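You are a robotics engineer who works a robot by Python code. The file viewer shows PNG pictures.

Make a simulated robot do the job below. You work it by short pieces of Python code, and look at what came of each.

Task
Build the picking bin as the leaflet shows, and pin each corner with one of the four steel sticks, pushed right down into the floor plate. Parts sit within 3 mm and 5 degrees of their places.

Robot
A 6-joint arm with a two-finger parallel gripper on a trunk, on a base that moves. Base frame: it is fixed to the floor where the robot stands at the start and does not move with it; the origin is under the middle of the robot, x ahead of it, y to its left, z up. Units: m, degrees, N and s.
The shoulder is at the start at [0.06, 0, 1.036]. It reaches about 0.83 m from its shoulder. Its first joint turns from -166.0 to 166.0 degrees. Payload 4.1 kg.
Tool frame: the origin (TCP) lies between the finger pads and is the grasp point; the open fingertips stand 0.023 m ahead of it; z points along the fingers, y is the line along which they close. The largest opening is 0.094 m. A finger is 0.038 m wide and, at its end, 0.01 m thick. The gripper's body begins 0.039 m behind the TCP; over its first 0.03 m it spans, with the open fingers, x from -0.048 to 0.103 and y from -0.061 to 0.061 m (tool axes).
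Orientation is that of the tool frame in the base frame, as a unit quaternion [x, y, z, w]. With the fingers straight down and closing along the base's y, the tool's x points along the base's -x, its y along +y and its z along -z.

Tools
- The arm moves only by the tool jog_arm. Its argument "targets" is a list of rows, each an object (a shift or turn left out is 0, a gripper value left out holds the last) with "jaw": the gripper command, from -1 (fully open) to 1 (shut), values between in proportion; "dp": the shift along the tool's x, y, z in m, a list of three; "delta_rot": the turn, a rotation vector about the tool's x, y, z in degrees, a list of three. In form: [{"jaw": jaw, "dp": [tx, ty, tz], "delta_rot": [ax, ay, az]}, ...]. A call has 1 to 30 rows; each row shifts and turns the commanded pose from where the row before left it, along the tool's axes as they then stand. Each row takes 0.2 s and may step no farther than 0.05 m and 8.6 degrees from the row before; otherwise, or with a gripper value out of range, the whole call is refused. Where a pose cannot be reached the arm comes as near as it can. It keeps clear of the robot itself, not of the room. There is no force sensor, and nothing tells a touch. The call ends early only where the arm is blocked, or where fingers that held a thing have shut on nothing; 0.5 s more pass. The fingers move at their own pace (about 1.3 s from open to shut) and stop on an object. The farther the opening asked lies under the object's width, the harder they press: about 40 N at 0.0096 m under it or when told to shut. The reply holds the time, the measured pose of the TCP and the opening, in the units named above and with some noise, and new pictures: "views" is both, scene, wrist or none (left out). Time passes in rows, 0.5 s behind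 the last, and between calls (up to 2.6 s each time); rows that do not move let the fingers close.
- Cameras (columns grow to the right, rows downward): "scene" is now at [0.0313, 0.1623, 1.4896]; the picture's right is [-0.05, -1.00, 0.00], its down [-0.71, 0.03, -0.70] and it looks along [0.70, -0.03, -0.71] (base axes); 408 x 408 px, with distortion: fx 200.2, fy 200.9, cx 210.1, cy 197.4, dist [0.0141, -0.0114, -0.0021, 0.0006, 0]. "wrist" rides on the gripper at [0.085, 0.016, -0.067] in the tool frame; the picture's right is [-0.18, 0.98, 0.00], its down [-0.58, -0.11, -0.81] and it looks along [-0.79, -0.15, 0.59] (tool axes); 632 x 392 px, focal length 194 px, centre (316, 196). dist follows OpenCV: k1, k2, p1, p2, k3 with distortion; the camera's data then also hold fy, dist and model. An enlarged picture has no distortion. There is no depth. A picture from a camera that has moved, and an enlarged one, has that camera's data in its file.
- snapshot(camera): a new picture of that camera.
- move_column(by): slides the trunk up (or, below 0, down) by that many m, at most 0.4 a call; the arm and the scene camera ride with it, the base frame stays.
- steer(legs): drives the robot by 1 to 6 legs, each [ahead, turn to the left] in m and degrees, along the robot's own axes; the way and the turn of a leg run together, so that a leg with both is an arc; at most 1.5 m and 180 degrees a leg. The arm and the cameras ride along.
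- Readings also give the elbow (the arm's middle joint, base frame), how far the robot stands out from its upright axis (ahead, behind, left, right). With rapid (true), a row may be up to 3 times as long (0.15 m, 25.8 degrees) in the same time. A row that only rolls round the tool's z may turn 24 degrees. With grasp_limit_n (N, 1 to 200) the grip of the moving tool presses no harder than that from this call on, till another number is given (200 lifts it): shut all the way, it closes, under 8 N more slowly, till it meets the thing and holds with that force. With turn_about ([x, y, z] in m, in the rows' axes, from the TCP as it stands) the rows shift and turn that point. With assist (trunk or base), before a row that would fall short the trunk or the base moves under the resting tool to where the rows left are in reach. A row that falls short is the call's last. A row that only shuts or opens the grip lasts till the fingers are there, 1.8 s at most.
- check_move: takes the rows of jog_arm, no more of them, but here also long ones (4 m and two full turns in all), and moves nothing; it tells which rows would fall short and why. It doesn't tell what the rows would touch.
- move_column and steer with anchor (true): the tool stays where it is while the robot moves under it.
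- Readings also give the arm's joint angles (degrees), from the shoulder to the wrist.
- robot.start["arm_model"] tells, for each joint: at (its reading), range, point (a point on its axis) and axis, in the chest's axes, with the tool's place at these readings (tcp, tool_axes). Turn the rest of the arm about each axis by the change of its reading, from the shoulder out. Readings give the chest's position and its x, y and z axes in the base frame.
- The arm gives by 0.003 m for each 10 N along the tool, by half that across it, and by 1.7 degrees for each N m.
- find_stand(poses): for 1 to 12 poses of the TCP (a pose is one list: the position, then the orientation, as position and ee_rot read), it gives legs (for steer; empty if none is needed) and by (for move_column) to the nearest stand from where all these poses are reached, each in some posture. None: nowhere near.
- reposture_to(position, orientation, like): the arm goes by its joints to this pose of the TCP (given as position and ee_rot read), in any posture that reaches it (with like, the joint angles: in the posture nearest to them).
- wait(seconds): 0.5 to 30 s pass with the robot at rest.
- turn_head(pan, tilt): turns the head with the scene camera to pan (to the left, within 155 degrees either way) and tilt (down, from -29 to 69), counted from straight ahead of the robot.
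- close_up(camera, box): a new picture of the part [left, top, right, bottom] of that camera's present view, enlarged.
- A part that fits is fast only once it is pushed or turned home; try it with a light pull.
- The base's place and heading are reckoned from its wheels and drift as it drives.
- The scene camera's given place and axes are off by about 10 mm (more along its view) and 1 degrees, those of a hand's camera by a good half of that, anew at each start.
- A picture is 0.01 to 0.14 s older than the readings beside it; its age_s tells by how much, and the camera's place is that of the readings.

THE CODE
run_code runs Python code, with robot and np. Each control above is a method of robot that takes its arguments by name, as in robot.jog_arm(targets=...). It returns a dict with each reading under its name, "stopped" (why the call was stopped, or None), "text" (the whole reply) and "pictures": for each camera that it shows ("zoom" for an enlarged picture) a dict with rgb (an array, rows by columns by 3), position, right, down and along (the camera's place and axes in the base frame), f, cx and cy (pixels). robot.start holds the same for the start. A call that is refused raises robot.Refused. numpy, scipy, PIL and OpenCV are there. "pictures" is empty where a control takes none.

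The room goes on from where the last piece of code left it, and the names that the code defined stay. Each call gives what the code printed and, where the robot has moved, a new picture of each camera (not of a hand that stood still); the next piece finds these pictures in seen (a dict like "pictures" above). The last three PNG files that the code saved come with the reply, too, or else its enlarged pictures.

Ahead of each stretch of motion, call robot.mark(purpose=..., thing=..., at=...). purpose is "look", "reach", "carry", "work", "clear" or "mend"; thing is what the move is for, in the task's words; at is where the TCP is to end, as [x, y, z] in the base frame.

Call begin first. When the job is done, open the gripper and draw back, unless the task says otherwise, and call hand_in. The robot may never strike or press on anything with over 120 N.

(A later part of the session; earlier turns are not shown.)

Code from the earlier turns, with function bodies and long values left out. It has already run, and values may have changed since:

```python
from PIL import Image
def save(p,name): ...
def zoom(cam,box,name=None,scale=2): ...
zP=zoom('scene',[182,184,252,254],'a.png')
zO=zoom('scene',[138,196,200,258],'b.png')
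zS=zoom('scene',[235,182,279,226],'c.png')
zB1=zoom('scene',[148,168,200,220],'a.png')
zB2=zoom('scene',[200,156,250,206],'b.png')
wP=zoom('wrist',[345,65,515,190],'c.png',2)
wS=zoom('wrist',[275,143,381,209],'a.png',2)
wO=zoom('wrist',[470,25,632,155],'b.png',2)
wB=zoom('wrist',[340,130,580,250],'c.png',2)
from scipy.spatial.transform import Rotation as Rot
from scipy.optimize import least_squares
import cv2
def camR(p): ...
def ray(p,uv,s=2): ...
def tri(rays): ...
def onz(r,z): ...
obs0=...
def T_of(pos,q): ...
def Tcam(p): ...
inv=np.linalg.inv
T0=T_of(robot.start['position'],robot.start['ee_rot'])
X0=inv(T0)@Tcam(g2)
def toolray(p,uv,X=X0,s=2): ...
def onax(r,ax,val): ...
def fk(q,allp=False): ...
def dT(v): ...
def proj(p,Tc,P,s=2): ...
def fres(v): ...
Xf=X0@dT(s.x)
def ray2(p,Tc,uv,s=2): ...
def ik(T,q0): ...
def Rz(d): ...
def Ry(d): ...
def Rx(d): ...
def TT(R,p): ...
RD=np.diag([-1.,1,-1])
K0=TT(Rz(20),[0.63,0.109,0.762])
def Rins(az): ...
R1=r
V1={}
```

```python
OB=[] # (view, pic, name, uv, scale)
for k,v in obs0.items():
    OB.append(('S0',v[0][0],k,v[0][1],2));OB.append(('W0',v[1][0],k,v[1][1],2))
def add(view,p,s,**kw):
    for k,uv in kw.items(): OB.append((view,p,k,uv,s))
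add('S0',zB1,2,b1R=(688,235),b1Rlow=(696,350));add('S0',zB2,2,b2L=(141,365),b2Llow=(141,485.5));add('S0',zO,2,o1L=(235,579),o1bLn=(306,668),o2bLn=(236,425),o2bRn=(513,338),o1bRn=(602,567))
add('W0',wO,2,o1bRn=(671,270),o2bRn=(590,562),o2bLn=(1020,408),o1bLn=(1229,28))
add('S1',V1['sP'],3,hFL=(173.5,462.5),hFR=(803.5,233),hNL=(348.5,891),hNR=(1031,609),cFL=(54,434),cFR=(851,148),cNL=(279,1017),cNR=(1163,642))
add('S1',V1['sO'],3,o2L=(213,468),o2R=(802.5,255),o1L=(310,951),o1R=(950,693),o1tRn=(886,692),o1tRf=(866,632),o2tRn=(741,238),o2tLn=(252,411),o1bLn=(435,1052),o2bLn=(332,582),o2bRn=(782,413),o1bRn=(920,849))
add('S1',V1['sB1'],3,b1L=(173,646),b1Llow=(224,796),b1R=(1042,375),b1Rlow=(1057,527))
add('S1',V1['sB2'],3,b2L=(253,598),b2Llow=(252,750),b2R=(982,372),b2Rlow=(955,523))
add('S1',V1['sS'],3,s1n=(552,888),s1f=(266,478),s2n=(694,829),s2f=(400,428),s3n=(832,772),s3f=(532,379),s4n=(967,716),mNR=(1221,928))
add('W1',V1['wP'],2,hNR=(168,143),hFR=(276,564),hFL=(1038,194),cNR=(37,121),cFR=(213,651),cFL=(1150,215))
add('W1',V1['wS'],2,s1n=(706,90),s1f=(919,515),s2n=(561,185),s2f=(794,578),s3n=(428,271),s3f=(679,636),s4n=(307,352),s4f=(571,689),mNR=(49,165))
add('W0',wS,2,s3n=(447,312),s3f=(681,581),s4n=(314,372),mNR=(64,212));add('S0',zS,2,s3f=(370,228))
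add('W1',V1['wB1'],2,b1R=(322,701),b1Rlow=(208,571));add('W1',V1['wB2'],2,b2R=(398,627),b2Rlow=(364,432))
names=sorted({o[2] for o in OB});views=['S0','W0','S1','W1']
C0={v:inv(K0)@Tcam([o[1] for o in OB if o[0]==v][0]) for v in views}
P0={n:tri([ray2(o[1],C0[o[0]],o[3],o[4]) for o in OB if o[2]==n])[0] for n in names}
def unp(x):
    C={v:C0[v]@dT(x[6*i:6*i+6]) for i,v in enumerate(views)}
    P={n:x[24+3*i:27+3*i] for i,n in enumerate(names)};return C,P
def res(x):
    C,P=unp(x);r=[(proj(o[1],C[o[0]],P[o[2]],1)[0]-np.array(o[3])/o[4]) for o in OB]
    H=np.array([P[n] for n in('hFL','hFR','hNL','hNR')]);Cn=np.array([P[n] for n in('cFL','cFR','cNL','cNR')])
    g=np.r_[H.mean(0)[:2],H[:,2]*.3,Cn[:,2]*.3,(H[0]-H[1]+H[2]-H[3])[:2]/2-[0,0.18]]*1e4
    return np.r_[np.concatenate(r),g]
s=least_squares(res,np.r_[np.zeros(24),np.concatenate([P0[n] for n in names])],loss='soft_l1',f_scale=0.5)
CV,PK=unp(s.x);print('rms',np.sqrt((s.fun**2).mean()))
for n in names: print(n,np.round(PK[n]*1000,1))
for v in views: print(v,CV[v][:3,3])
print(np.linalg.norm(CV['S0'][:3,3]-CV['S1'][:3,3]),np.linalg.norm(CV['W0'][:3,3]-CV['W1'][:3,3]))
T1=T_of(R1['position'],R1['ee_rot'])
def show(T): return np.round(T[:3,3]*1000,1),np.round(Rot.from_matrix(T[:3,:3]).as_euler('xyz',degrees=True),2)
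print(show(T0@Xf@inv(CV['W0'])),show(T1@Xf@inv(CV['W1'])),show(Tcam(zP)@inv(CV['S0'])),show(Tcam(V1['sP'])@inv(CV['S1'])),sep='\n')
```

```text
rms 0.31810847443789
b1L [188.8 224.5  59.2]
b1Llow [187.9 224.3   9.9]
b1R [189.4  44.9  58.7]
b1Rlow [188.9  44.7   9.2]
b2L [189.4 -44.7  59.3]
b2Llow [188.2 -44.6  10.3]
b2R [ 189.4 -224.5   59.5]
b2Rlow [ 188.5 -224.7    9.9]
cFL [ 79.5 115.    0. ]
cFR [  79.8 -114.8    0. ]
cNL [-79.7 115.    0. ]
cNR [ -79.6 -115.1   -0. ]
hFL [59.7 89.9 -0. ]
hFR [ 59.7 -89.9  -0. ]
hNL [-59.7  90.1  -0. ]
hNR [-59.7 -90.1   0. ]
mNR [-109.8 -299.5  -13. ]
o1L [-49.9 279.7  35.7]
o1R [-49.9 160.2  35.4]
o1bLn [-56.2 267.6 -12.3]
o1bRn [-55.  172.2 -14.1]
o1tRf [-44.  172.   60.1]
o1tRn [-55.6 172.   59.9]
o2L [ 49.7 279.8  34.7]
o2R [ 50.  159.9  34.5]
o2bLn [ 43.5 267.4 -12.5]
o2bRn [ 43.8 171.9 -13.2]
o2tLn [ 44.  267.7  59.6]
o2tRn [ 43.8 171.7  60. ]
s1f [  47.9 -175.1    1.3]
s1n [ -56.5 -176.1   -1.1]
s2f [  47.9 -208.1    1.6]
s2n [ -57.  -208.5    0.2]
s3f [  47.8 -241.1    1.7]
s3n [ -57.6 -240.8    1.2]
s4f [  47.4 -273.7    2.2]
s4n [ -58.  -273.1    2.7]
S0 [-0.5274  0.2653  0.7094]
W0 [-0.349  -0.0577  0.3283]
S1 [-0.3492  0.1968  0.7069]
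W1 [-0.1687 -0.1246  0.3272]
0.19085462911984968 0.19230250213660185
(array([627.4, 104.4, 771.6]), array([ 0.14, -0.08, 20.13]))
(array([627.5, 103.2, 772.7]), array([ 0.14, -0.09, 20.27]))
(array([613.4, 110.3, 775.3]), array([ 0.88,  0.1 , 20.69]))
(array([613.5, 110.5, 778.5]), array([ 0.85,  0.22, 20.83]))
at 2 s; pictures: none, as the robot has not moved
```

```python
from scipy.ndimage import map_coordinates, gaussian_filter
D=dict(hu=0.06,hv=0.09,pu=0.08,pv=0.115,rh=0.0062,H=0.073,tb=0.003,to=0.006,Ro=0.0105,ri=0.0062,k1=0.0235,k2=0.0495,o1=0.0245,o2=0.0485,lo=0.048,lb=0.078,mz=-0.0135,
       sl=0.055,sr=0.0046,sc=0.003,mu=-0.110,mv=0.300,bu0=0.230,bu1=0.240,bz=0.027)
def seg(a,b,n,t0=0.04):
    a=np.array(a,float);b=np.array(b,float);t=np.linspace(t0,1-t0,n)[:,None]
    return a+(b-a)*t,np.tile((b-a)/np.linalg.norm(b-a),(n,1))
def circ(c,r,n):
    t=np.arange(n)*2*np.pi/n
    return np.array(c)+r*np.c_[np.cos(t),np.sin(t),0*t],np.c_[-np.sin(t),np.cos(t),0*t]
def silh(c,r,z0,z1,cam,n):
    d=cam[:2]-np.array(c);L=np.linalg.norm(d);a=np.arctan2(d[1],d[0]);b=np.arccos(min(r/L,1));out=[]
    for s in(1,-1):
        p=np.array(c)+r*np.array([np.cos(a+s*b),np.sin(a+s*b)]);out.append(seg([*p,z0],[*p,z1],n,0.15))
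    return out
def edges(kind,D,cam):
    E=[]
    if kind=='plate':
        pu,pv=D['pu'],D['pv']
        for s in(1,-1):
            E+=[seg([s*pu,-pv,0],[s*pu,pv,0],60,.01),seg([-pu,s*pv,0],[pu,s*pv,0],44,.01)]
            for t in(1,-1):E.append(circ([s*D['hu'],t*D['hv'],0],D['rh'],24))
    if kind=='mat':
        E+=[seg([D['mu'],-D['mv'],D['mz']],[D['mu'],D['mv'],D['mz']],50),seg([D['mu'],-D['mv'],D['mz']],[D['bu0'],-D['mv'],D['mz']],30),seg([D['mu'],D['mv'],D['mz']],[D['bu0'],D['mv'],D['mz']],30),
            seg([D['bu0'],-D['mv'],D['bz']],[D['bu0'],D['mv'],D['bz']],50)]
    if kind=='blue':
        H=D['H']
        for s in(1,-1):
            E.append(seg([s*D['tb'],-D['lb'],H],[s*D['tb'],D['lb'],H],30))
            E.append(seg([s*D['tb'],-D['lb'],0],[s*D['tb'],D['lb'],0],30))
            c=[0,s*D['hv']]
            for z in(H,D['k1']):E+=[circ([*c,z],D['Ro'],28),circ([*c,z],D['ri'],16)]
            for z in(0,D['k2']):E+=[circ([*c,z],D['Ro'],28)]
            E+=silh(c,D['Ro'],0,D['k1'],cam,7)+silh(c,D['Ro'],D['k2'],H,cam,7)
    if kind=='orange':
        H=D['H'];t=D['to'];l=D['lo']
        for s in(1,-1):
            for z in(H,0):
                E+=[seg([s*t,-l,z],[s*t,l,z],24),seg([-t,s*l,z],[t,s*l,z],5,.2)]
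            for k in(1,-1):E.append(seg([k*t,s*l,0],[k*t,s*l,H],14))
            c=[0,s*D['hu']]
            E+=[circ([*c,D['o2']],D['Ro'],28),circ([*c,D['o2']],D['ri'],16),circ([*c,D['o1']],D['Ro'],28)]+silh(c,D['Ro'],D['o1'],D['o2'],cam,7)
    if kind=='stick':
        l=D['sl']-D['sc']
        V=[D['sr']*np.array([np.cos(a),np.sin(a)]) for a in np.radians(30+60*np.arange(7))]
        for i in range(6):
            E.append(seg([*V[i],-l],[*V[i],l],24))
            for s in(1,-1):E.append(seg([*V[i],s*l],[*V[i+1],s*l],3,.25))
    return np.concatenate([e[0] for e in E]),np.concatenate([e[1] for e in E])
def solids(kind,D):
    if kind=='plate':
        S=[('b',[-D['pu'],-D['pv'],D['mz']],[D['pu'],D['pv'],0])]
        for s in(1,-1):
            for k in(1,-1):S.append(('b',[s*.06+k*.006-.0025,-.059,0],[s*.06+k*.006+.0025,.059,.0045]))
            S.append(('b',[-.035,s*.0815-.0025,0],[.035,s*.0815+.0025,.0045]))
        return S
    if kind=='blue':
        S=[('b',[-D['tb'],-D['lb'],0],[D['tb'],D['lb'],D['H']])]
        for z0,z1 in((0,D['k1']),(D['k2'],D['H'])):
            S.append(('b',[-D['tb'],-.082,z0],[D['tb'],.082,z1]))
            for s in(1,-1):S.append(('c',[0,s*D['hv']],D['Ro'],z0,z1))
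        return S
    if kind=='orange':
        return [('b',[-D['to'],-D['lo'],0],[D['to'],D['lo'],D['H']]),('b',[-.003,-.052,D['o1']],[.003,.052,D['o2']])]+[('c',[0,s*D['hu']],D['Ro'],D['o1'],D['o2']) for s in(1,-1)]
    if kind=='stick': return [('h',D['sr']*0.866,D['sl']-D['sc']*.6)]
    return []
def grip_solids(op):
    S=[('b',[-.024,-.056,-.07],[.024,.056,-.037]),('b',[-.04,-.062,-.22],[.04,.062,-.056])]
    for s in(1,-1):
        a,b=sorted([s*(op/2-.0012),s*(op/2+.0135)]);S.append(('b',[-.0205,a,-.04],[.0205,b,.0245]))
        a,b=sorted([s*(op/2-.0012),s*(op/2+.018)]);S.append(('b',[-.0205,a,-.06],[.0205,b,.006]))
    return S
def hit(sol,P,cam,eps=0.00012):
    d=cam-P;d=np.where(np.abs(d)<1e-12,1e-12,d)
    if sol[0]=='b':
        t1=(np.array(sol[1])+eps-P)/d;t2=(np.array(sol[2])-eps-P)/d
        lo=np.minimum(t1,t2).max(1);hi=np.maximum(t1,t2).min(1)
    elif sol[0]=='h':
        N=np.array([[1,0,0],[.5,.866,0],[-.5,.866,0],[0,0,1]]);h=np.array([sol[1]]*3+[sol[2]])-eps/4
        p=P@N.T;dd=d@N.T;t1=(-h-p)/dd;t2=(h-p)/dd;lo=np.minimum(t1,t2).max(1);hi=np.maximum(t1,t2).min(1)
    else:
        p=P[:,:2]-sol[1];a=(d[:,:2]**2).sum(1);b=(p*d[:,:2]).sum(1);c=(p**2).sum(1)-(sol[2]-eps)**2
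        q=b*b-a*c;sq=np.sqrt(np.maximum(q,0));t1=(sol[3]+eps-P[:,2])/d[:,2];t2=(sol[4]-eps-P[:,2])/d[:,2]
        lo=np.maximum((-b-sq)/a,np.minimum(t1,t2));hi=np.minimum((-b+sq)/a,np.maximum(t1,t2));hi=np.where(q>0,hi,-1)
    return (hi>np.maximum(lo,0))&(lo<1)
def ap(T,P): return np.asarray(P)@T[:3,:3].T+T[:3,3]
KIND=lambda n:{'p':'plate','m':'mat','b':'blue','o':'orange','s':'stick'}[n[0]]
W0={'p':np.eye(4),'m':np.eye(4),'b1':TT(np.eye(3),[.1894,.1347,-.0135]),'b2':TT(np.eye(3),[.1894,-.1347,-.0135]),'o1':TT(np.eye(3),[-.05,.22,-.0135]),'o2':TT(np.eye(3),[.05,.22,-.0135])}
for i in range(4):W0['s%d'%(i+1)]=TT(Ry(90),[-.005,-.1752-.0328*i,-.003])
def visible(P,W,cam,grip=None):
    vis=np.ones(len(P),bool)
    L=[(T,solids(KIND(n),D)) for n,T in W.items()]
    if grip is not None:L.append((grip[0],grip_solids(grip[1])+(grip[2] if len(grip)>2 else [])))
    for T,S in L:
        Ti=inv(T);Pl=ap(Ti,P);cl=ap(Ti,cam)
        for s in S:vis&=~hit(s,Pl,cl)
    return vis
def samples(n,T,cam,D):
    P,Tn=edges(KIND(n),D,ap(inv(T),cam));return ap(T,P),Tn@T[:3,:3].T
def match(p,C,W,objs,rng,grip=None,thr=3.0):
    if 'sm' not in p:p['sm']=gaussian_filter(p['rgb'].astype(np.float32),(0.6,0.6,0))
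    im=p['sm'];h,w=im.shape[:2];out={}
    for n in objs:
        P,Tn=samples(n,W[n],C[:3,3],D);z=ap(inv(C),P)[:,2]
        uv=proj(p,C,P,1);t=proj(p,C,P+1e-4*Tn,1)-uv;t/=np.linalg.norm(t,axis=1)[:,None]+1e-12;nn=np.c_[-t[:,1],t[:,0]]
        ok=(z>0.01)&(uv[:,0]>4)&(uv[:,0]<w-4)&(uv[:,1]>4)&(uv[:,1]<h-4)
        i=np.where(ok)[0]
        if not len(i):continue
        i=i[visible(P[i],W,C[:3,3],grip)]
        if not len(i):continue
        s=np.arange(-rng-.5,rng+.51,.25);prof=0
        for k in(-1,0,1):
            q=uv[i,None]+s[None,:,None]*nn[i,None]+k*t[i,None]-0.5
            prof=prof+np.stack([map_coordinates(im[...,c],[q[...,1],q[...,0]],order=1,mode='nearest') for c in range(3)],-1)/3
        g=np.linalg.norm(prof[:,4:]-prof[:,:-4],axis=-1);s2=s[2:-2]
        g=gaussian_filter(g,(0,1.2),mode='nearest')
        pk=np.zeros_like(g,bool);pk[:,1:-1]=(g[:,1:-1]>=g[:,:-2])&(g[:,1:-1]>g[:,2:])
        sc=np.sqrt(g)*pk*np.exp(-.5*(s2/(rng*.8))**2);j=sc.argmax(1).clip(1,len(s2)-2);a=np.arange(len(i))
        gm=g[a,j];good=(gm>thr)&pk[a,j]
        den=g[a,j-1]-2*gm+g[a,j+1];off=s2[j]+.25*np.clip(.5*(g[a,j-1]-g[a,j+1])/np.where(den==0,-1,den),-1,1)
        if good.any():out[n]=(i[good],(uv[i]+off[:,None]*nn[i])[good],nn[i][good],np.clip(gm[good]/25,.25,1))
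    return out
# a view: dict(pics=[...],C=pose in kit frame,W=world,grip=None or (T_tcp_in_camera, opening))
def gripof(v,C=None):
    C=v['C'] if C is None else C
    return None if v.get('grip') is None else (C@v['grip'][0],)+tuple(v['grip'][1:])
def fit(vs,W,objs,free={},dims=[],cams=True,rngs=(4,2.5,1.5),verb=True):
    for rng in rngs:
        M=[[match(p,v['C'],W,objs,rng,gripof(v)) for p in v['pics']] for v in vs]
        cf=[cams]*len(vs) if isinstance(cams,bool) else cams
        def unp(x):
            k=0;Cs=[]
            for v,c in zip(vs,cf):
                if c:Cs.append(v['C']@dT(x[k:k+6]));k+=6
                else:Cs.append(v['C'])
            W2=dict(W)
            for n,ax in free.items():
                d=np.zeros(6);d[list(ax)]=x[k:k+len(ax)];k+=len(ax);W2[n]=W[n]@dT(d)
            D2=dict(D)
            for n in dims:D2[n]=D[n]+x[k];k+=1
            return Cs,W2,D2
        def res(x):
            Cs,W2,D2=unp(x);r=[]
            for v,C,Mv in zip(vs,Cs,M):
                cache={}
                for p,m in zip(v['pics'],Mv):
                    for n,(i,q,nn,w) in m.items():
                        if n not in cache:cache[n]=samples(n,W2[n],C[:3,3],D2)[0]
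                        r.append(((proj(p,C,cache[n][i],1)-q)*nn).sum(1)*w)
            return np.r_[np.concatenate(r),x*20]
        nx=6*sum(cf)+sum(len(a) for a in free.values())+len(dims)
        s=least_squares(res,np.zeros(nx),loss='cauchy',f_scale=max(.3,rng/6),x_scale=1e-3,max_nfev=12)
        Cs,W2,D2=unp(s.x)
        for v,C in zip(vs,Cs):v['C']=C
        W.update(W2);D.update(D2)
    sd=np.sqrt(np.diag(np.linalg.pinv(s.jac.T@s.jac)))*1.48*np.median(np.abs(s.fun))
    if verb:print('n',len(s.fun),'med px',round(np.median(np.abs(s.fun)),3),'sd*1e3',np.round(sd[-12:]*1e3,2))
    return sd
def overlay(p,v,W,name,s=2,objs=None):
    im=np.array(Image.fromarray(p['rgb']).resize((p['rgb'].shape[1]*s,p['rgb'].shape[0]*s),Image.LANCZOS));C=v['C']
    for n in objs or W:
        P,_=samples(n,W[n],C[:3,3],D);P=P[visible(P,W,C[:3,3],gripof(v))&(ap(inv(C),P)[:,2]>.01)]
        if len(P):
            for u in proj(p,C,P,s):
                if abs(u).max()<5000:cv2.circle(im,(int((u[0]-.5)*16),int((u[1]-.5)*16)),20,(255,0,0) if n[0]!='o' else (0,255,0),-1,cv2.LINE_AA,4)
    Image.fromarray(im).save(name)
VW={'S0':dict(pics=[zP,zO,zB1,zB2],C=CV['S0']),'W0':dict(pics=[wP,wS,wO,wB],C=CV['W0'],grip=(inv(Xf),.094)),
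    'S1':dict(pics=[V1[k] for k in('sP','sO','sS','sB1','sB2')],C=CV['S1']),'W1':dict(pics=[V1[k] for k in('wP','wS','wB1','wB2')],C=CV['W1'],grip=(inv(Xf),.094))}
import time;t=time.time()
fr={n:range(6) for n in('b1','b2','o1','o2')};fr.update({'s%d'%i:(0,1,2,3) for i in(1,2,3,4)});fr['m']=(0,1,5)
fit(list(VW.values()),W0,list(W0),fr,[k for k in D if k not in('hv','lb','sc','bu1','mu')],rngs=(3,2,1.5))
print(time.time()-t,{k:round(v*1000,2) for k,v in D.items()})
for n in W0:print(n,show(W0[n]))
overlay(V1['sO'],VW['S1'],W0,'a.png',3);overlay(V1['wB1'],VW['W1'],W0,'b.png');overlay(V1['wS'],VW['W1'],W0,'c.png')
```

```text
n 8285 med px 0.132 sd*1e3 [0.01 0.03 0.04 0.04 0.04 0.01 0.06 0.02 0.01 0.05 0.45 0.41]
33.46218395233154 {'hu': np.float64(60.04), 'hv': 90.0, 'pu': np.float64(80.17), 'pv': np.float64(115.14), 'rh': np.float64(5.75), 'H': np.float64(73.28), 'tb': np.float64(3.87), 'to': np.float64(5.79), 'Ro': np.float64(9.92), 'ri': np.float64(5.3), 'k1': np.float64(23.15), 'k2': np.float64(50.01), 'o1': np.float64(24.79), 'o2': np.float64(48.64), 'lo': np.float64(48.32), 'lb': 78.0, 'mz': np.float64(-14.81), 'sl': np.float64(56.11), 'sr': np.float64(4.8), 'sc': 3.0, 'mu': -110.0, 'mv': np.float64(300.28), 'bu0': np.float64(244.2), 'bu1': 240.0, 'bz': np.float64(15.13)}
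p (array([0., 0., 0.]), array([0., 0., 0.]))
m (array([-0.4, -0.1,  0. ]), array([0.  , 0.  , 0.01]))
b1 (array([190.3, 135. , -13.8]), array([ 0.03, -0.04,  0.03]))
b2 (array([ 190.4, -135.2,  -14. ]), array([-0.02, -0.01,  0.  ]))
o1 (array([-50. , 220.1, -13.7]), array([0.06, 0.11, 0.04]))
o2 (array([ 50.1, 220.1, -13.7]), array([ 0.05, -0.01,  0.03]))
solution.py:74: UserWarning: Gimbal lock detected. Setting third angle to zero since it is not possible to uniquely determine all angles.
s1 (array([  -5.1, -175. ,   -3. ]), array([-0.05, 90.  ,  0.  ]))
s2 (array([  -5. , -208. ,   -3.1]), array([-0.02, 90.  ,  0.  ]))
s3 (array([  -5. , -241.1,   -3. ]), array([-0.02, 90.  ,  0.  ]))
s4 (array([  -5.1, -273.9,   -2.9]), array([-0.02, 90.  ,  0.  ]))
at 2 s; pictures: a.png, b.png, c.png
```

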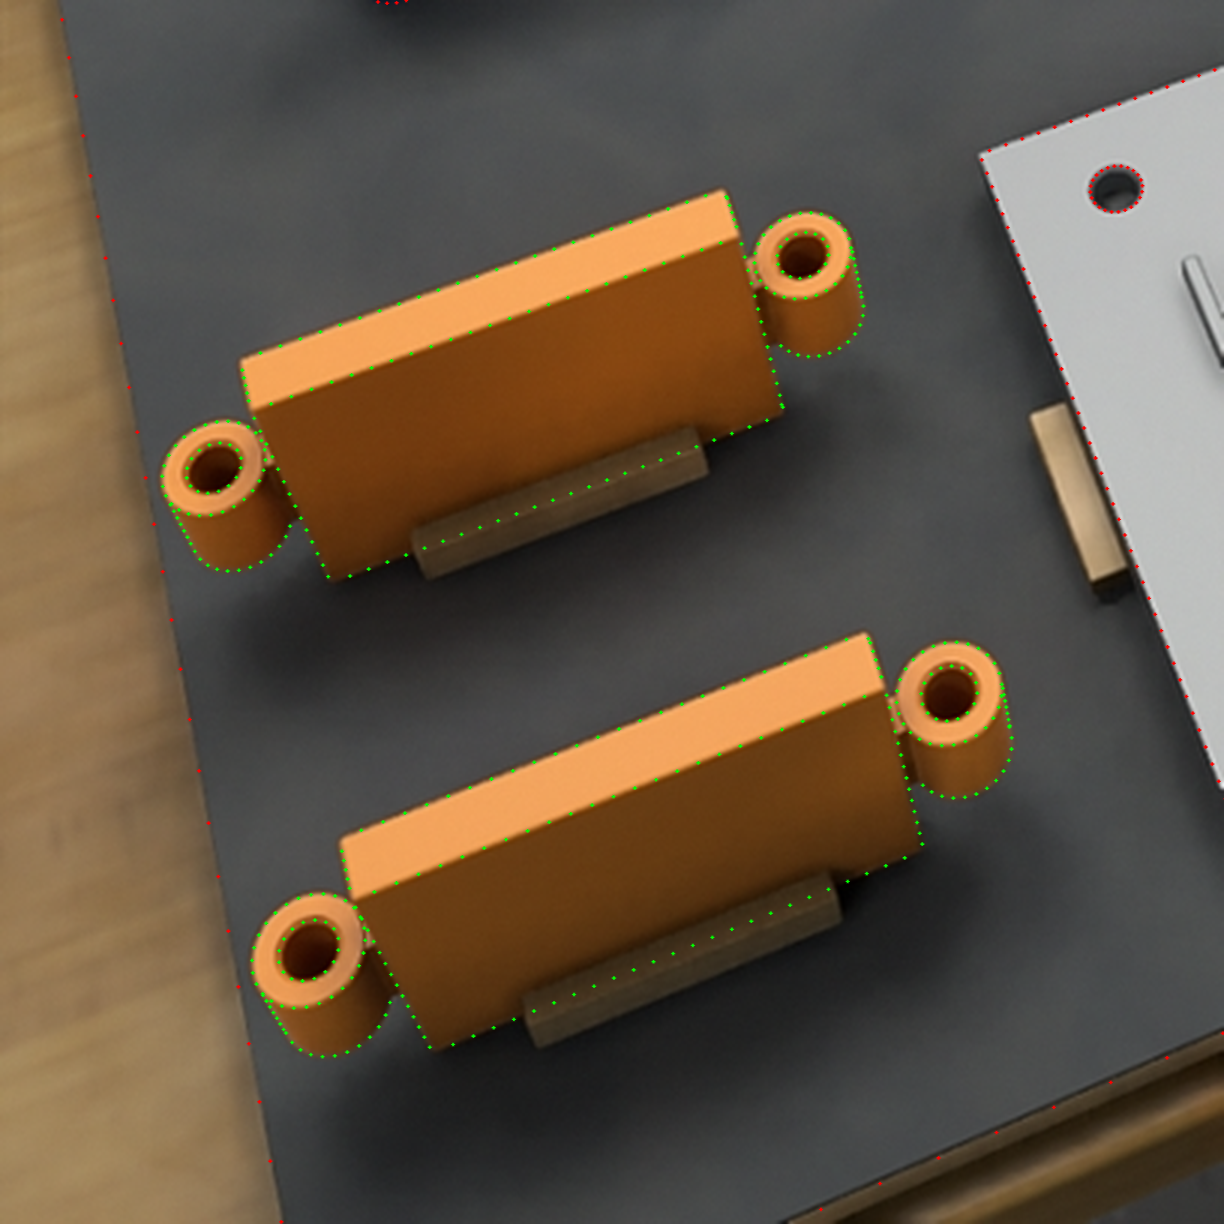

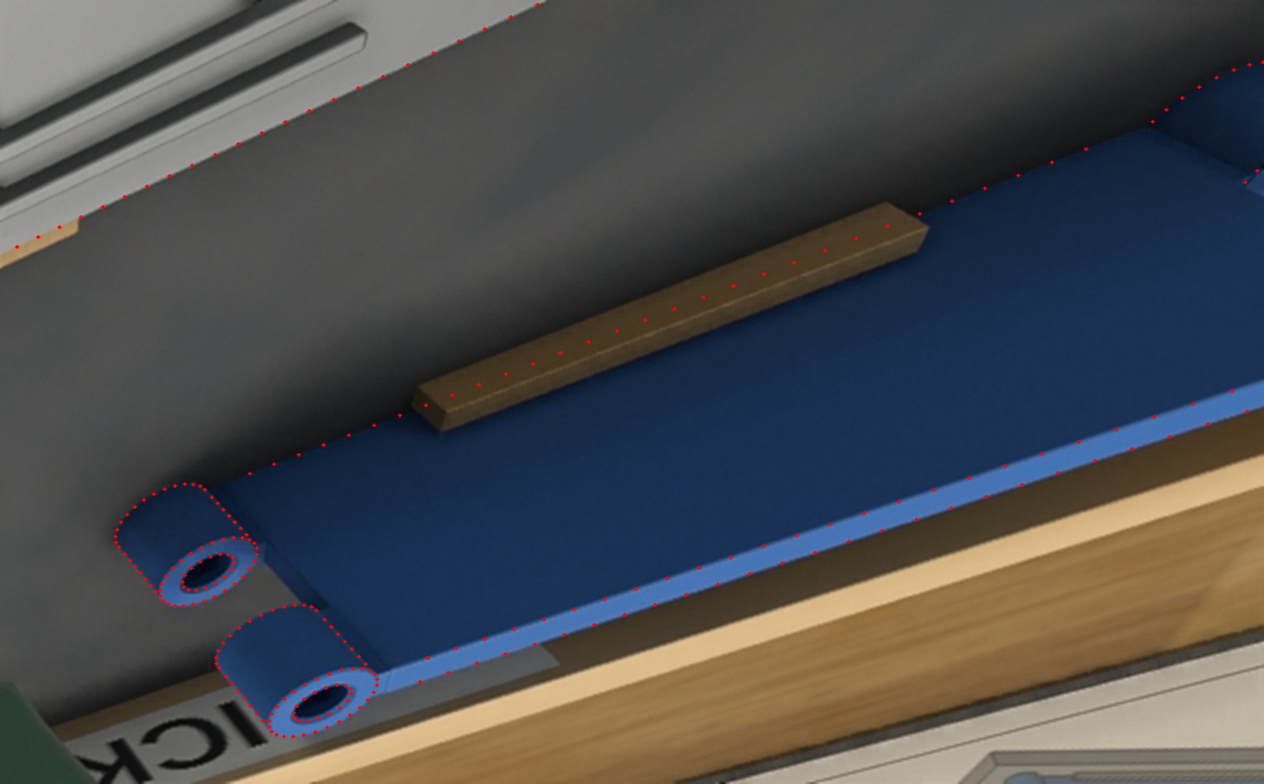

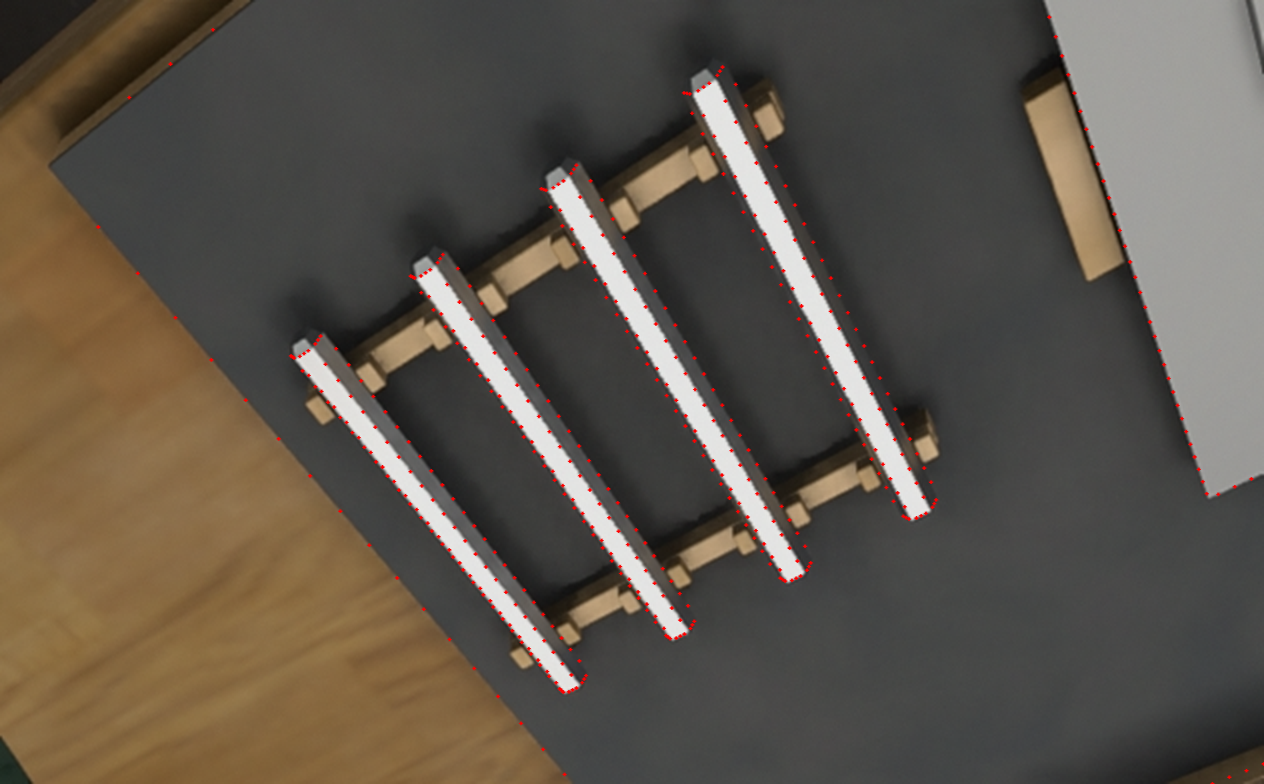

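```python
import warnings;warnings.filterwarnings('ignore')
from scipy.spatial.transform import Slerp
print('board',tri([ray2(V1['sB2'],VW['S1']['C'],(1084,213),3),ray2(V1['wB2'],VW['W1']['C'],(185,756),2)]))
bb=tri([ray2(V1['sB2'],VW['S1']['C'],(1084,213),3),ray2(V1['wB2'],VW['W1']['C'],(185,756),2)])[0];D['bu0']=bb[0];D['bz']=bb[2]
class S: pass
S.cmd=TT(RD,[0.5895,-0.0830,1.0390]);S.X=Xf.copy();S.K=S.cmd@S.X@inv(VW['W1']['C']);S.op=0.094;S.log=[];S.r=R1
print(show(S.K))
VW['W1'].update(cmd=S.cmd.copy(),meas=Tcam(V1['wP'])@inv(X0),q=R1['joint angles'])
def cur(): return inv(S.K)@S.cmd
def path(way,v=0.035,w=7.5,blend=0.03,start=None,ease=True):
    # way: poses in kit frame; gives poses per row on a rounded path
    Ts=[cur() if start is None else start]+list(way)
    L=[max(np.linalg.norm(b[:3,3]-a[:3,3])/v,np.degrees(Rot.from_matrix(a[:3,:3].T@b[:3,:3]).magnitude())/w,1e-4) for a,b in zip(Ts,Ts[1:])]
    s=np.r_[0,np.cumsum(L)];sl=Slerp(s,Rot.from_matrix([T[:3,:3] for T in Ts]));Pp=np.array([T[:3,3] for T in Ts])
    n=int(np.ceil(s[-1]+(1.0 if ease and s[-1]>1 else 0)-1e-6));n=max(n,1)
    sp=np.minimum(1,np.minimum(np.arange(n)+1,n-np.arange(n))/2) if ease else np.ones(n)
    t=np.cumsum(sp)/sp.sum()*s[-1];out=[]
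    for x in t:
        x=min(x,s[-1]);h=min(blend/v,x,s[-1]-x);xs=np.clip(np.linspace(x-h,x+h,21),0,s[-1])
        out.append(TT(sl(xs).mean().as_matrix(),[np.interp(xs,s,Pp[:,k]).mean() for k in range(3)]))
    return out
def rows_of(Ts,ops=None):
    c=S.cmd;rows=[]
    for i,T in enumerate(Ts):
        n=S.K@T;d=inv(c)@n;c=n
        row={'dp':[float(x) for x in d[:3,3]],'delta_rot':[float(x) for x in np.degrees(Rot.from_matrix(d[:3,:3]).as_rotvec())]}
        if ops is not None and ops[i] is not None:row['jaw']=float(np.clip(1-ops[i]/0.047,-1,1))
        rows.append(row)
    return rows,c
def run(Ts,op=None,**kw):
    ops=op if isinstance(op,list) else [op]*len(Ts)
    rows,c=rows_of(Ts,ops)
    r=robot.jog_arm(targets=rows,**kw);S.cmd=c;S.r=r;S.op=r['opening']
    m=T_of(r['position'],r['ee_rot']);S.log.append((c.copy(),m,r))
    print(len(rows),'rows; stopped',r['stopped'],'| cmd kit',np.round(cur()[:3,3]*1000,1),'| meas-cmd (kit mm)',np.round(S.K[:3,:3].T@(m[:3,3]-c[:3,3])*1000,1),'rot',np.round(np.degrees(S.K[:3,:3].T@Rot.from_matrix(m[:3,:3]@c[:3,:3].T).as_rotvec()),2),'| op',r['opening'],'q',r['joint angles'],'chest',r['chest position'])
    if r['stopped']:print(r['text'])
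    return r
def mark(purpose,thing,T): robot.mark(purpose=purpose,thing=thing,at=[round(float(x),4) for x in (S.K@T)[:3,3]])
W=dict(W0)
def wview(name,boxes=([0,0,330,205],[302,0,632,205],[190,60,450,240])):
    pics=[zoom('wrist',list(b)) for b in boxes]
    v=dict(pics=pics,C=cur()@S.X,grip=(inv(S.X),S.op),cmd=S.cmd.copy(),meas=Tcam(pics[0])@inv(X0),q=S.r['joint angles']);VW[name]=v;return v
RW=Rz(-90)@RD
Th=TT(RW,[0.190,-0.135,0.135])
Ps=path([Th]);print(len(Ps),robot.check_move(targets=rows_of(Ps)[0])['text'])
Tm=Ps[len(Ps)//2-1]
mark('reach','first blue long wall',TT(RW,[0.19,-0.135,0.05]))
run(path([Tm]),op=0.06)
v=wview('W2')
fit([v],W,list(W),rngs=(10,6,3,1.5));print(show(v['C']@inv(S.X)),show(cur()))
for p,n in zip(v['pics'][:2],'ab'):overlay(p,v,W,n+'.png')
```

```text
board (array([ 0.2594, -0.3003,  0.0246]), [np.float64(0.00016835020548117664), np.float64(0.00016835020548120123)])
(array([627.2, 103. , 773.5]), array([ 0.15,  0.25, 20.26]))
11 every row is in reach
6 rows; stopped None | cmd kit [  30.  -149.2  206.8] | meas-cmd (kit mm) [2.1 3.1 1.5] rot [ 0.04 -0.04  0.42] | op 0.0599 q [3.1, 22.9, 0.0, 99.7, 0.1, 57.5, 28.0] chest [0.1917, -0.001, 1.0362]
n 1196 med px 0.126 sd*1e3 [0.07 0.06 0.03 0.21 0.18 0.13]
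(array([  30.8, -148.1,  207.4]), array([-179.88,    0.11,  128.5 ])) (array([  30. , -149.2,  206.8]), array([179.99,   0.17, 128.36]))
at 3 s; pictures: scene, wrist, a.png, b.png
```

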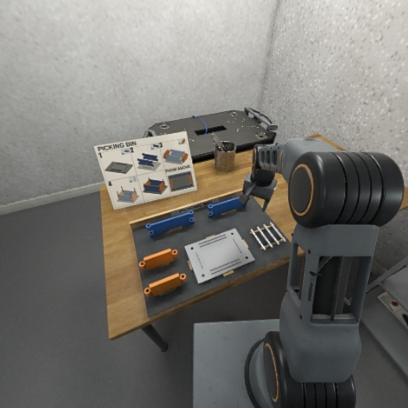

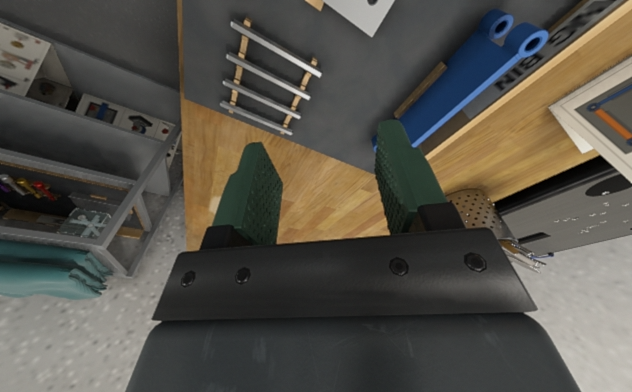

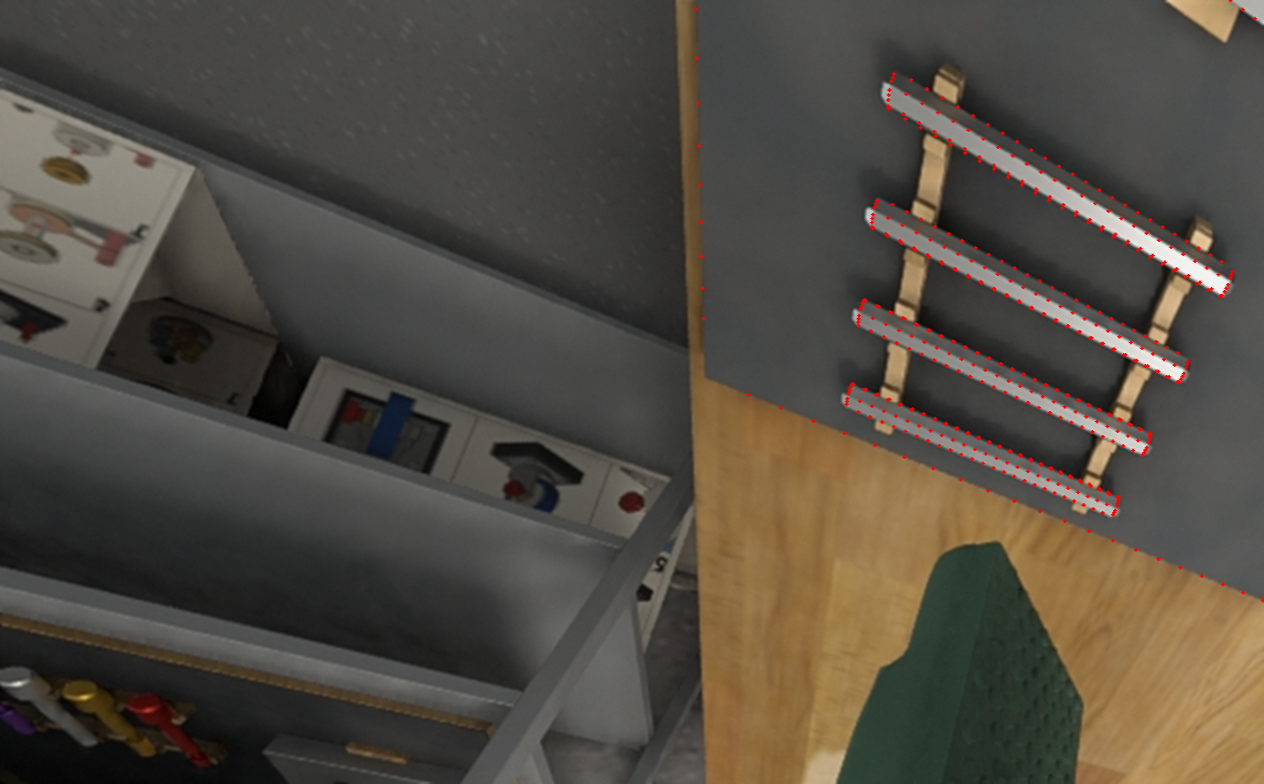

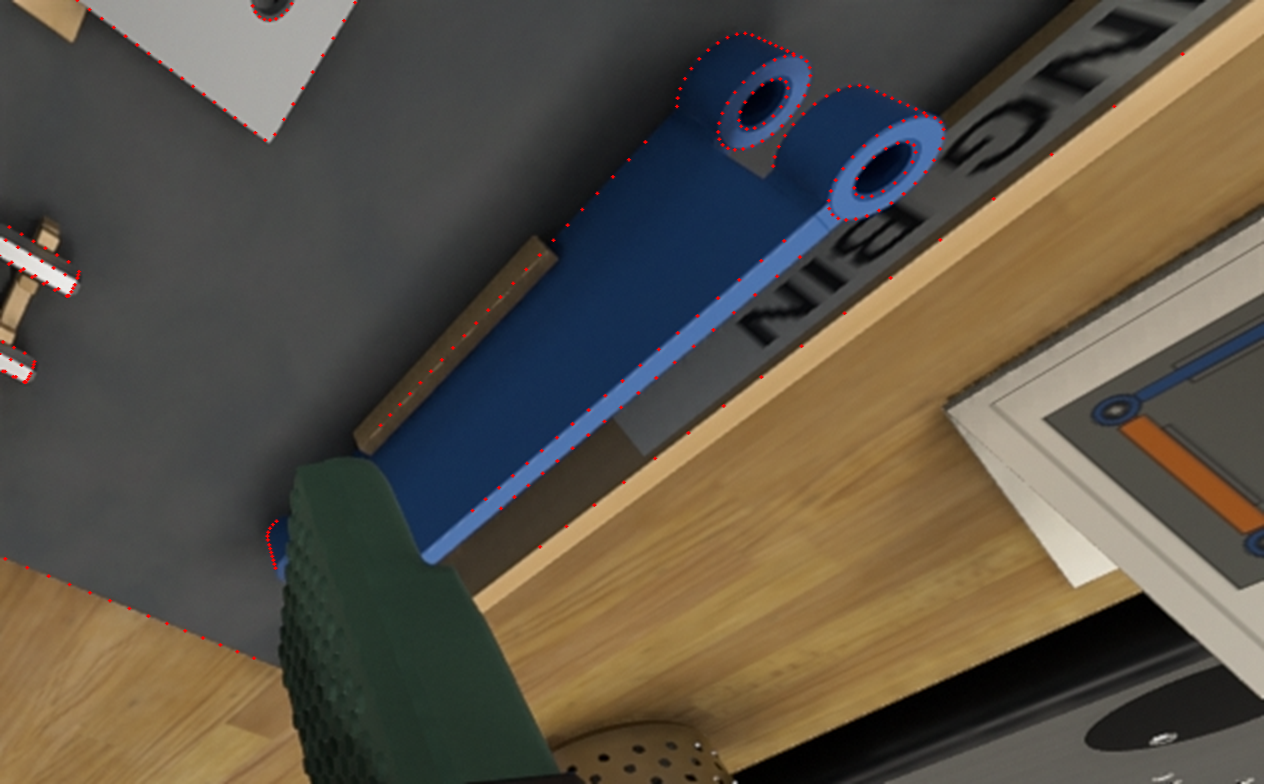

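```python
Th=TT(RW,[0.190,-0.135,0.105])
run(path([TT(RW,[0.185,-0.135,0.14]),Th]),op=0.036)
v=wview('W3')
fit([v],W,list(W),rngs=(10,6,3,1.5));print(show(v['C']@inv(S.X)),show(cur()))
for p,n in zip(v['pics'],'abc'):overlay(p,v,W,n+'.png')
```

```text
8 rows; stopped None | cmd kit [ 190. -135.  105.] | meas-cmd (kit mm) [1.7 4.8 0.1] rot [-0.23  0.26  0.27] | op 0.0359 q [-4.2, 58.2, 0.0, 57.7, -0.1, 64.4, 74.1] chest [0.1918, -0.001, 1.0362]
n 1039 med px 0.165 sd*1e3 [0.04 0.06 0.05 0.23 0.21 0.12]
(array([ 191.1, -133.8,  103.6]), array([-179.57,    0.31,   89.98])) (array([ 190., -135.,  105.]), array([-180.,    0.,   90.]))
at 5 s; pictures: scene, wrist, a.png, b.png, c.png
```

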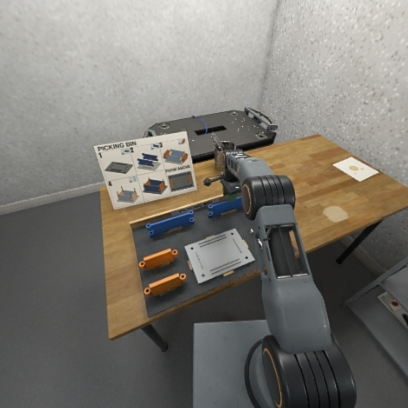

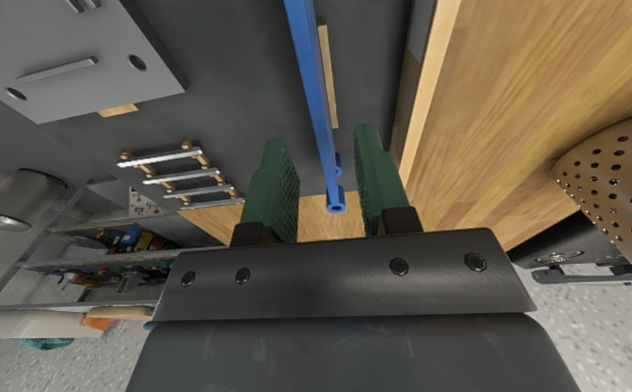

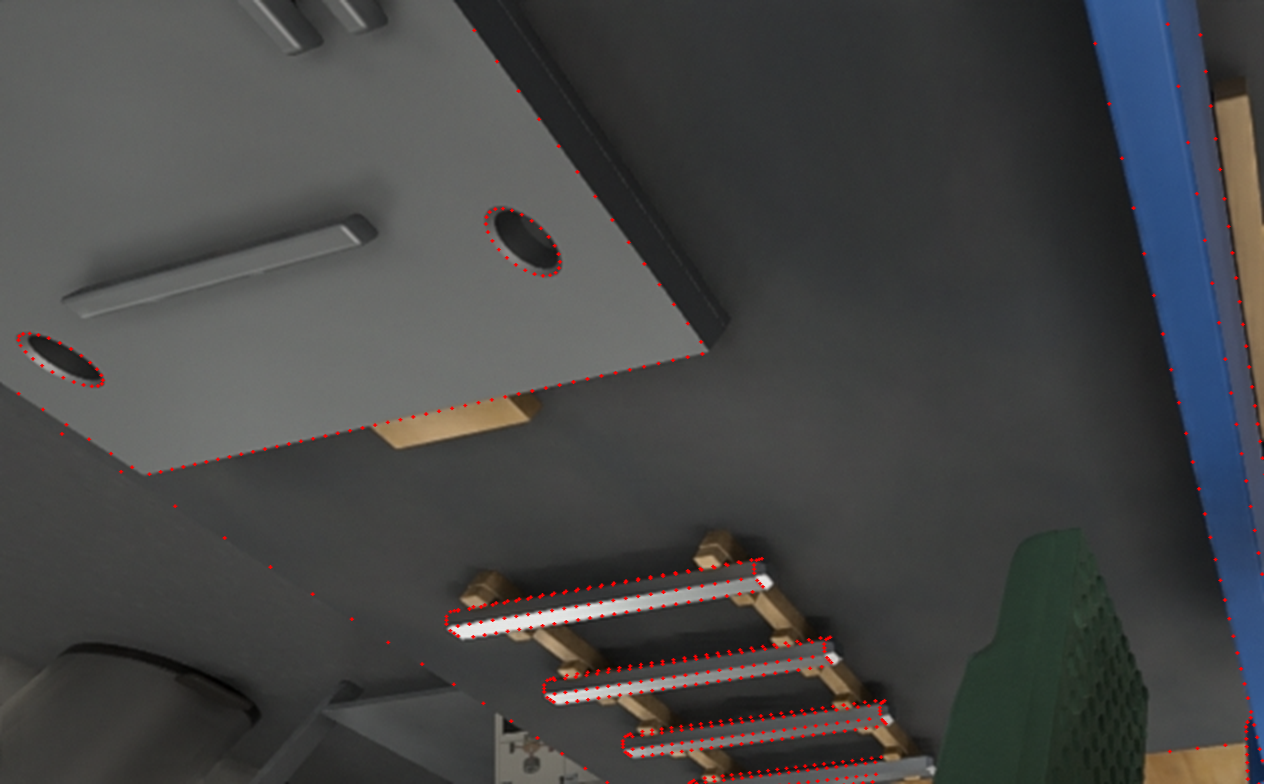

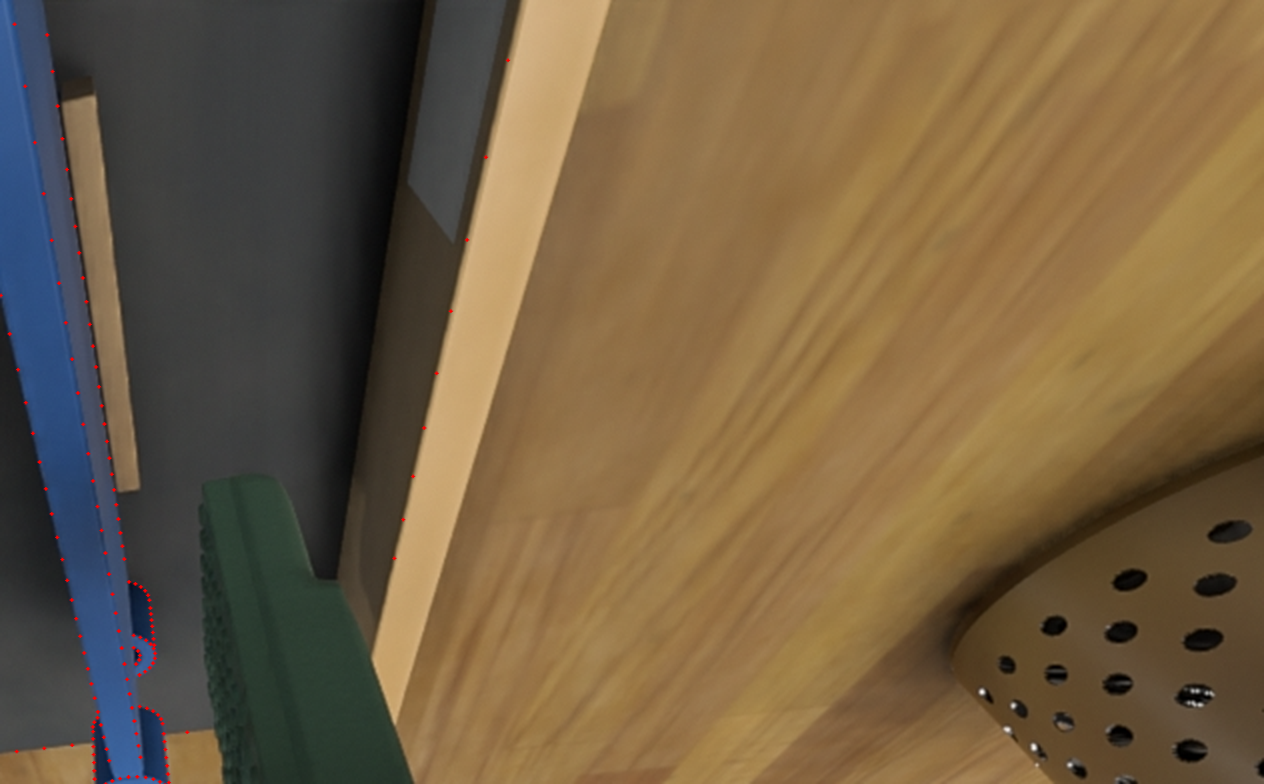

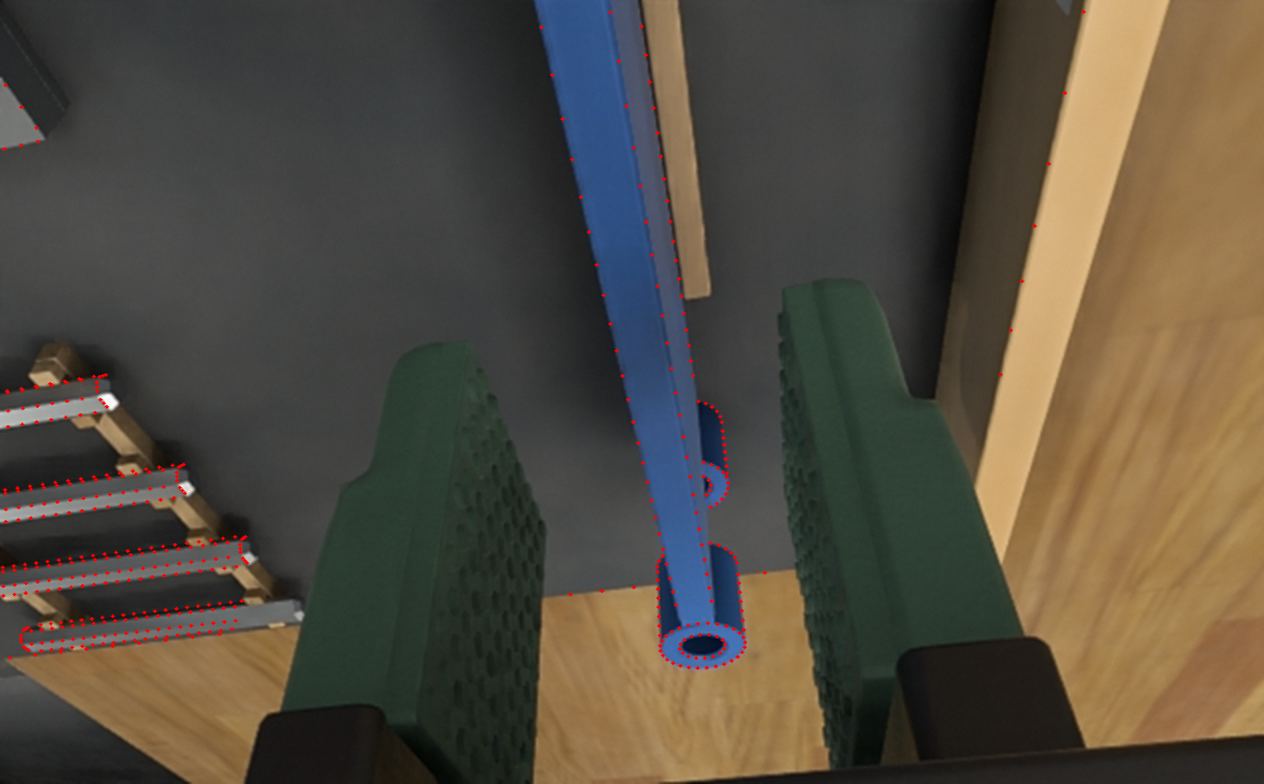

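```python
def lg(T): return np.r_[T[:3,3],Rot.from_matrix(T[:3,:3]).as_rotvec()]
def handeye(keys,src='cmd',sp=0.0004,sr=0.0012,verb=True):
    def TS(v): return v[src] if src!='fk' else TT(np.eye(3),[0.1918,-0.001,1.0362])@fk(v['q'])
    def res(x):
        X=Xf@dT(x[:6]);K=S.K@dT(x[6:12]);r=[]
        for k in keys:
            v=VW[k];A=v['C']@inv(X);A[:3,3]*=1+x[12];B=inv(K)@TS(v)
            r+=[(A[:3,3]-B[:3,3])/sp,Rot.from_matrix(A[:3,:3]@B[:3,:3].T).as_rotvec()/sr]
        e=lg(Xf@inv(X));r+=[e[:3]/0.0008,e[3:]/0.008,[x[12]/0.003]]
        return np.concatenate(r)
    s=least_squares(res,np.zeros(13),x_scale=1e-3);X=Xf@dT(s.x[:6]);K=S.K@dT(s.x[6:12])
    if verb:
        print(src,'dX',show(Xf@inv(X)),'K',show(K),'scale',round(s.x[12],4))
        for i,k in enumerate(keys):print('  ',k,np.round(s.fun[6*i:6*i+3]*sp*1000,2),np.round(np.degrees(s.fun[6*i+3:6*i+6]*sr),2))
    return X,K
for src in('cmd','meas','fk'):handeye(['W1','W2','W3'],src)
# ribs
def t2(*a): 
    x,e=tri([ray2(p,VW[k]['C'],uv,s) for k,p,uv,s in a]);return np.round(x*1000,1),round(e[0]*2000,1)
def ortho(p,C,z,ur,vr,res=0.0001):
    us=np.arange(ur[1],ur[0],-res);vs=np.arange(vr[1],vr[0],-res);U,V=np.meshgrid(us,vs,indexing='ij')
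    uv=proj(p,C,np.c_[U.ravel(),V.ravel(),np.full(U.size,z)],1).reshape(*U.shape,2).astype(np.float32)-.5
    return cv2.remap(p['rgb'],uv[...,0],uv[...,1],cv2.INTER_CUBIC)
rb=zoom('wrist',[10,0,170,100],'a.png');rs=zoom('scene',[186,236,220,270],'b.png',3);rk=zoom('wrist',[110,130,250,215],'c.png')
```

```text
cmd dX (array([-0.9, -0.6,  0. ]), array([-0.02,  0.39, -0.06])) K (array([628.2, 102.8, 773.4]), array([-0.03, -0.11, 20.15])) scale -0.0018
   W1 [-0.27 -0.16 -0.7 ] [-0.02  0.   -0.04]
   W2 [0.12 0.25 0.81] [0.11 0.01 0.1 ]
   W3 [ 0.15 -0.09 -0.11] [-0.09  0.04 -0.06]
meas dX (array([-1.4, -0.7,  0. ]), array([-0.1 ,  0.48,  0.1 ])) K (array([628.2, 104.3, 773. ]), array([-0.21, -0.12, 20.49])) scale -0.0059
   W1 [-0.15 -0.18  0.5 ] [-0.   -0.04 -0.07]
   W2 [-0.26  0.32 -0.57] [ 0.03  0.05 -0.04]
   W3 [ 0.41 -0.13  0.08] [-0.02 -0.01  0.12]
fk dX (array([-0.6,  0.2,  0. ]), array([-0.12,  0.35,  0.03])) K (array([627.5, 102.3, 774.8]), array([-0.04, -0.01, 20.29])) scale -0.0029
   W1 [ 0.41 -0.15  0.26] [-0.02 -0.07 -0.  ]
   W2 [-0.82  0.27 -0.04] [ 0.02  0.07 -0.09]
   W3 [ 0.41 -0.13 -0.23] [-0.   -0.03  0.09]
at 5 s; pictures: a.png, b.png, c.png
```

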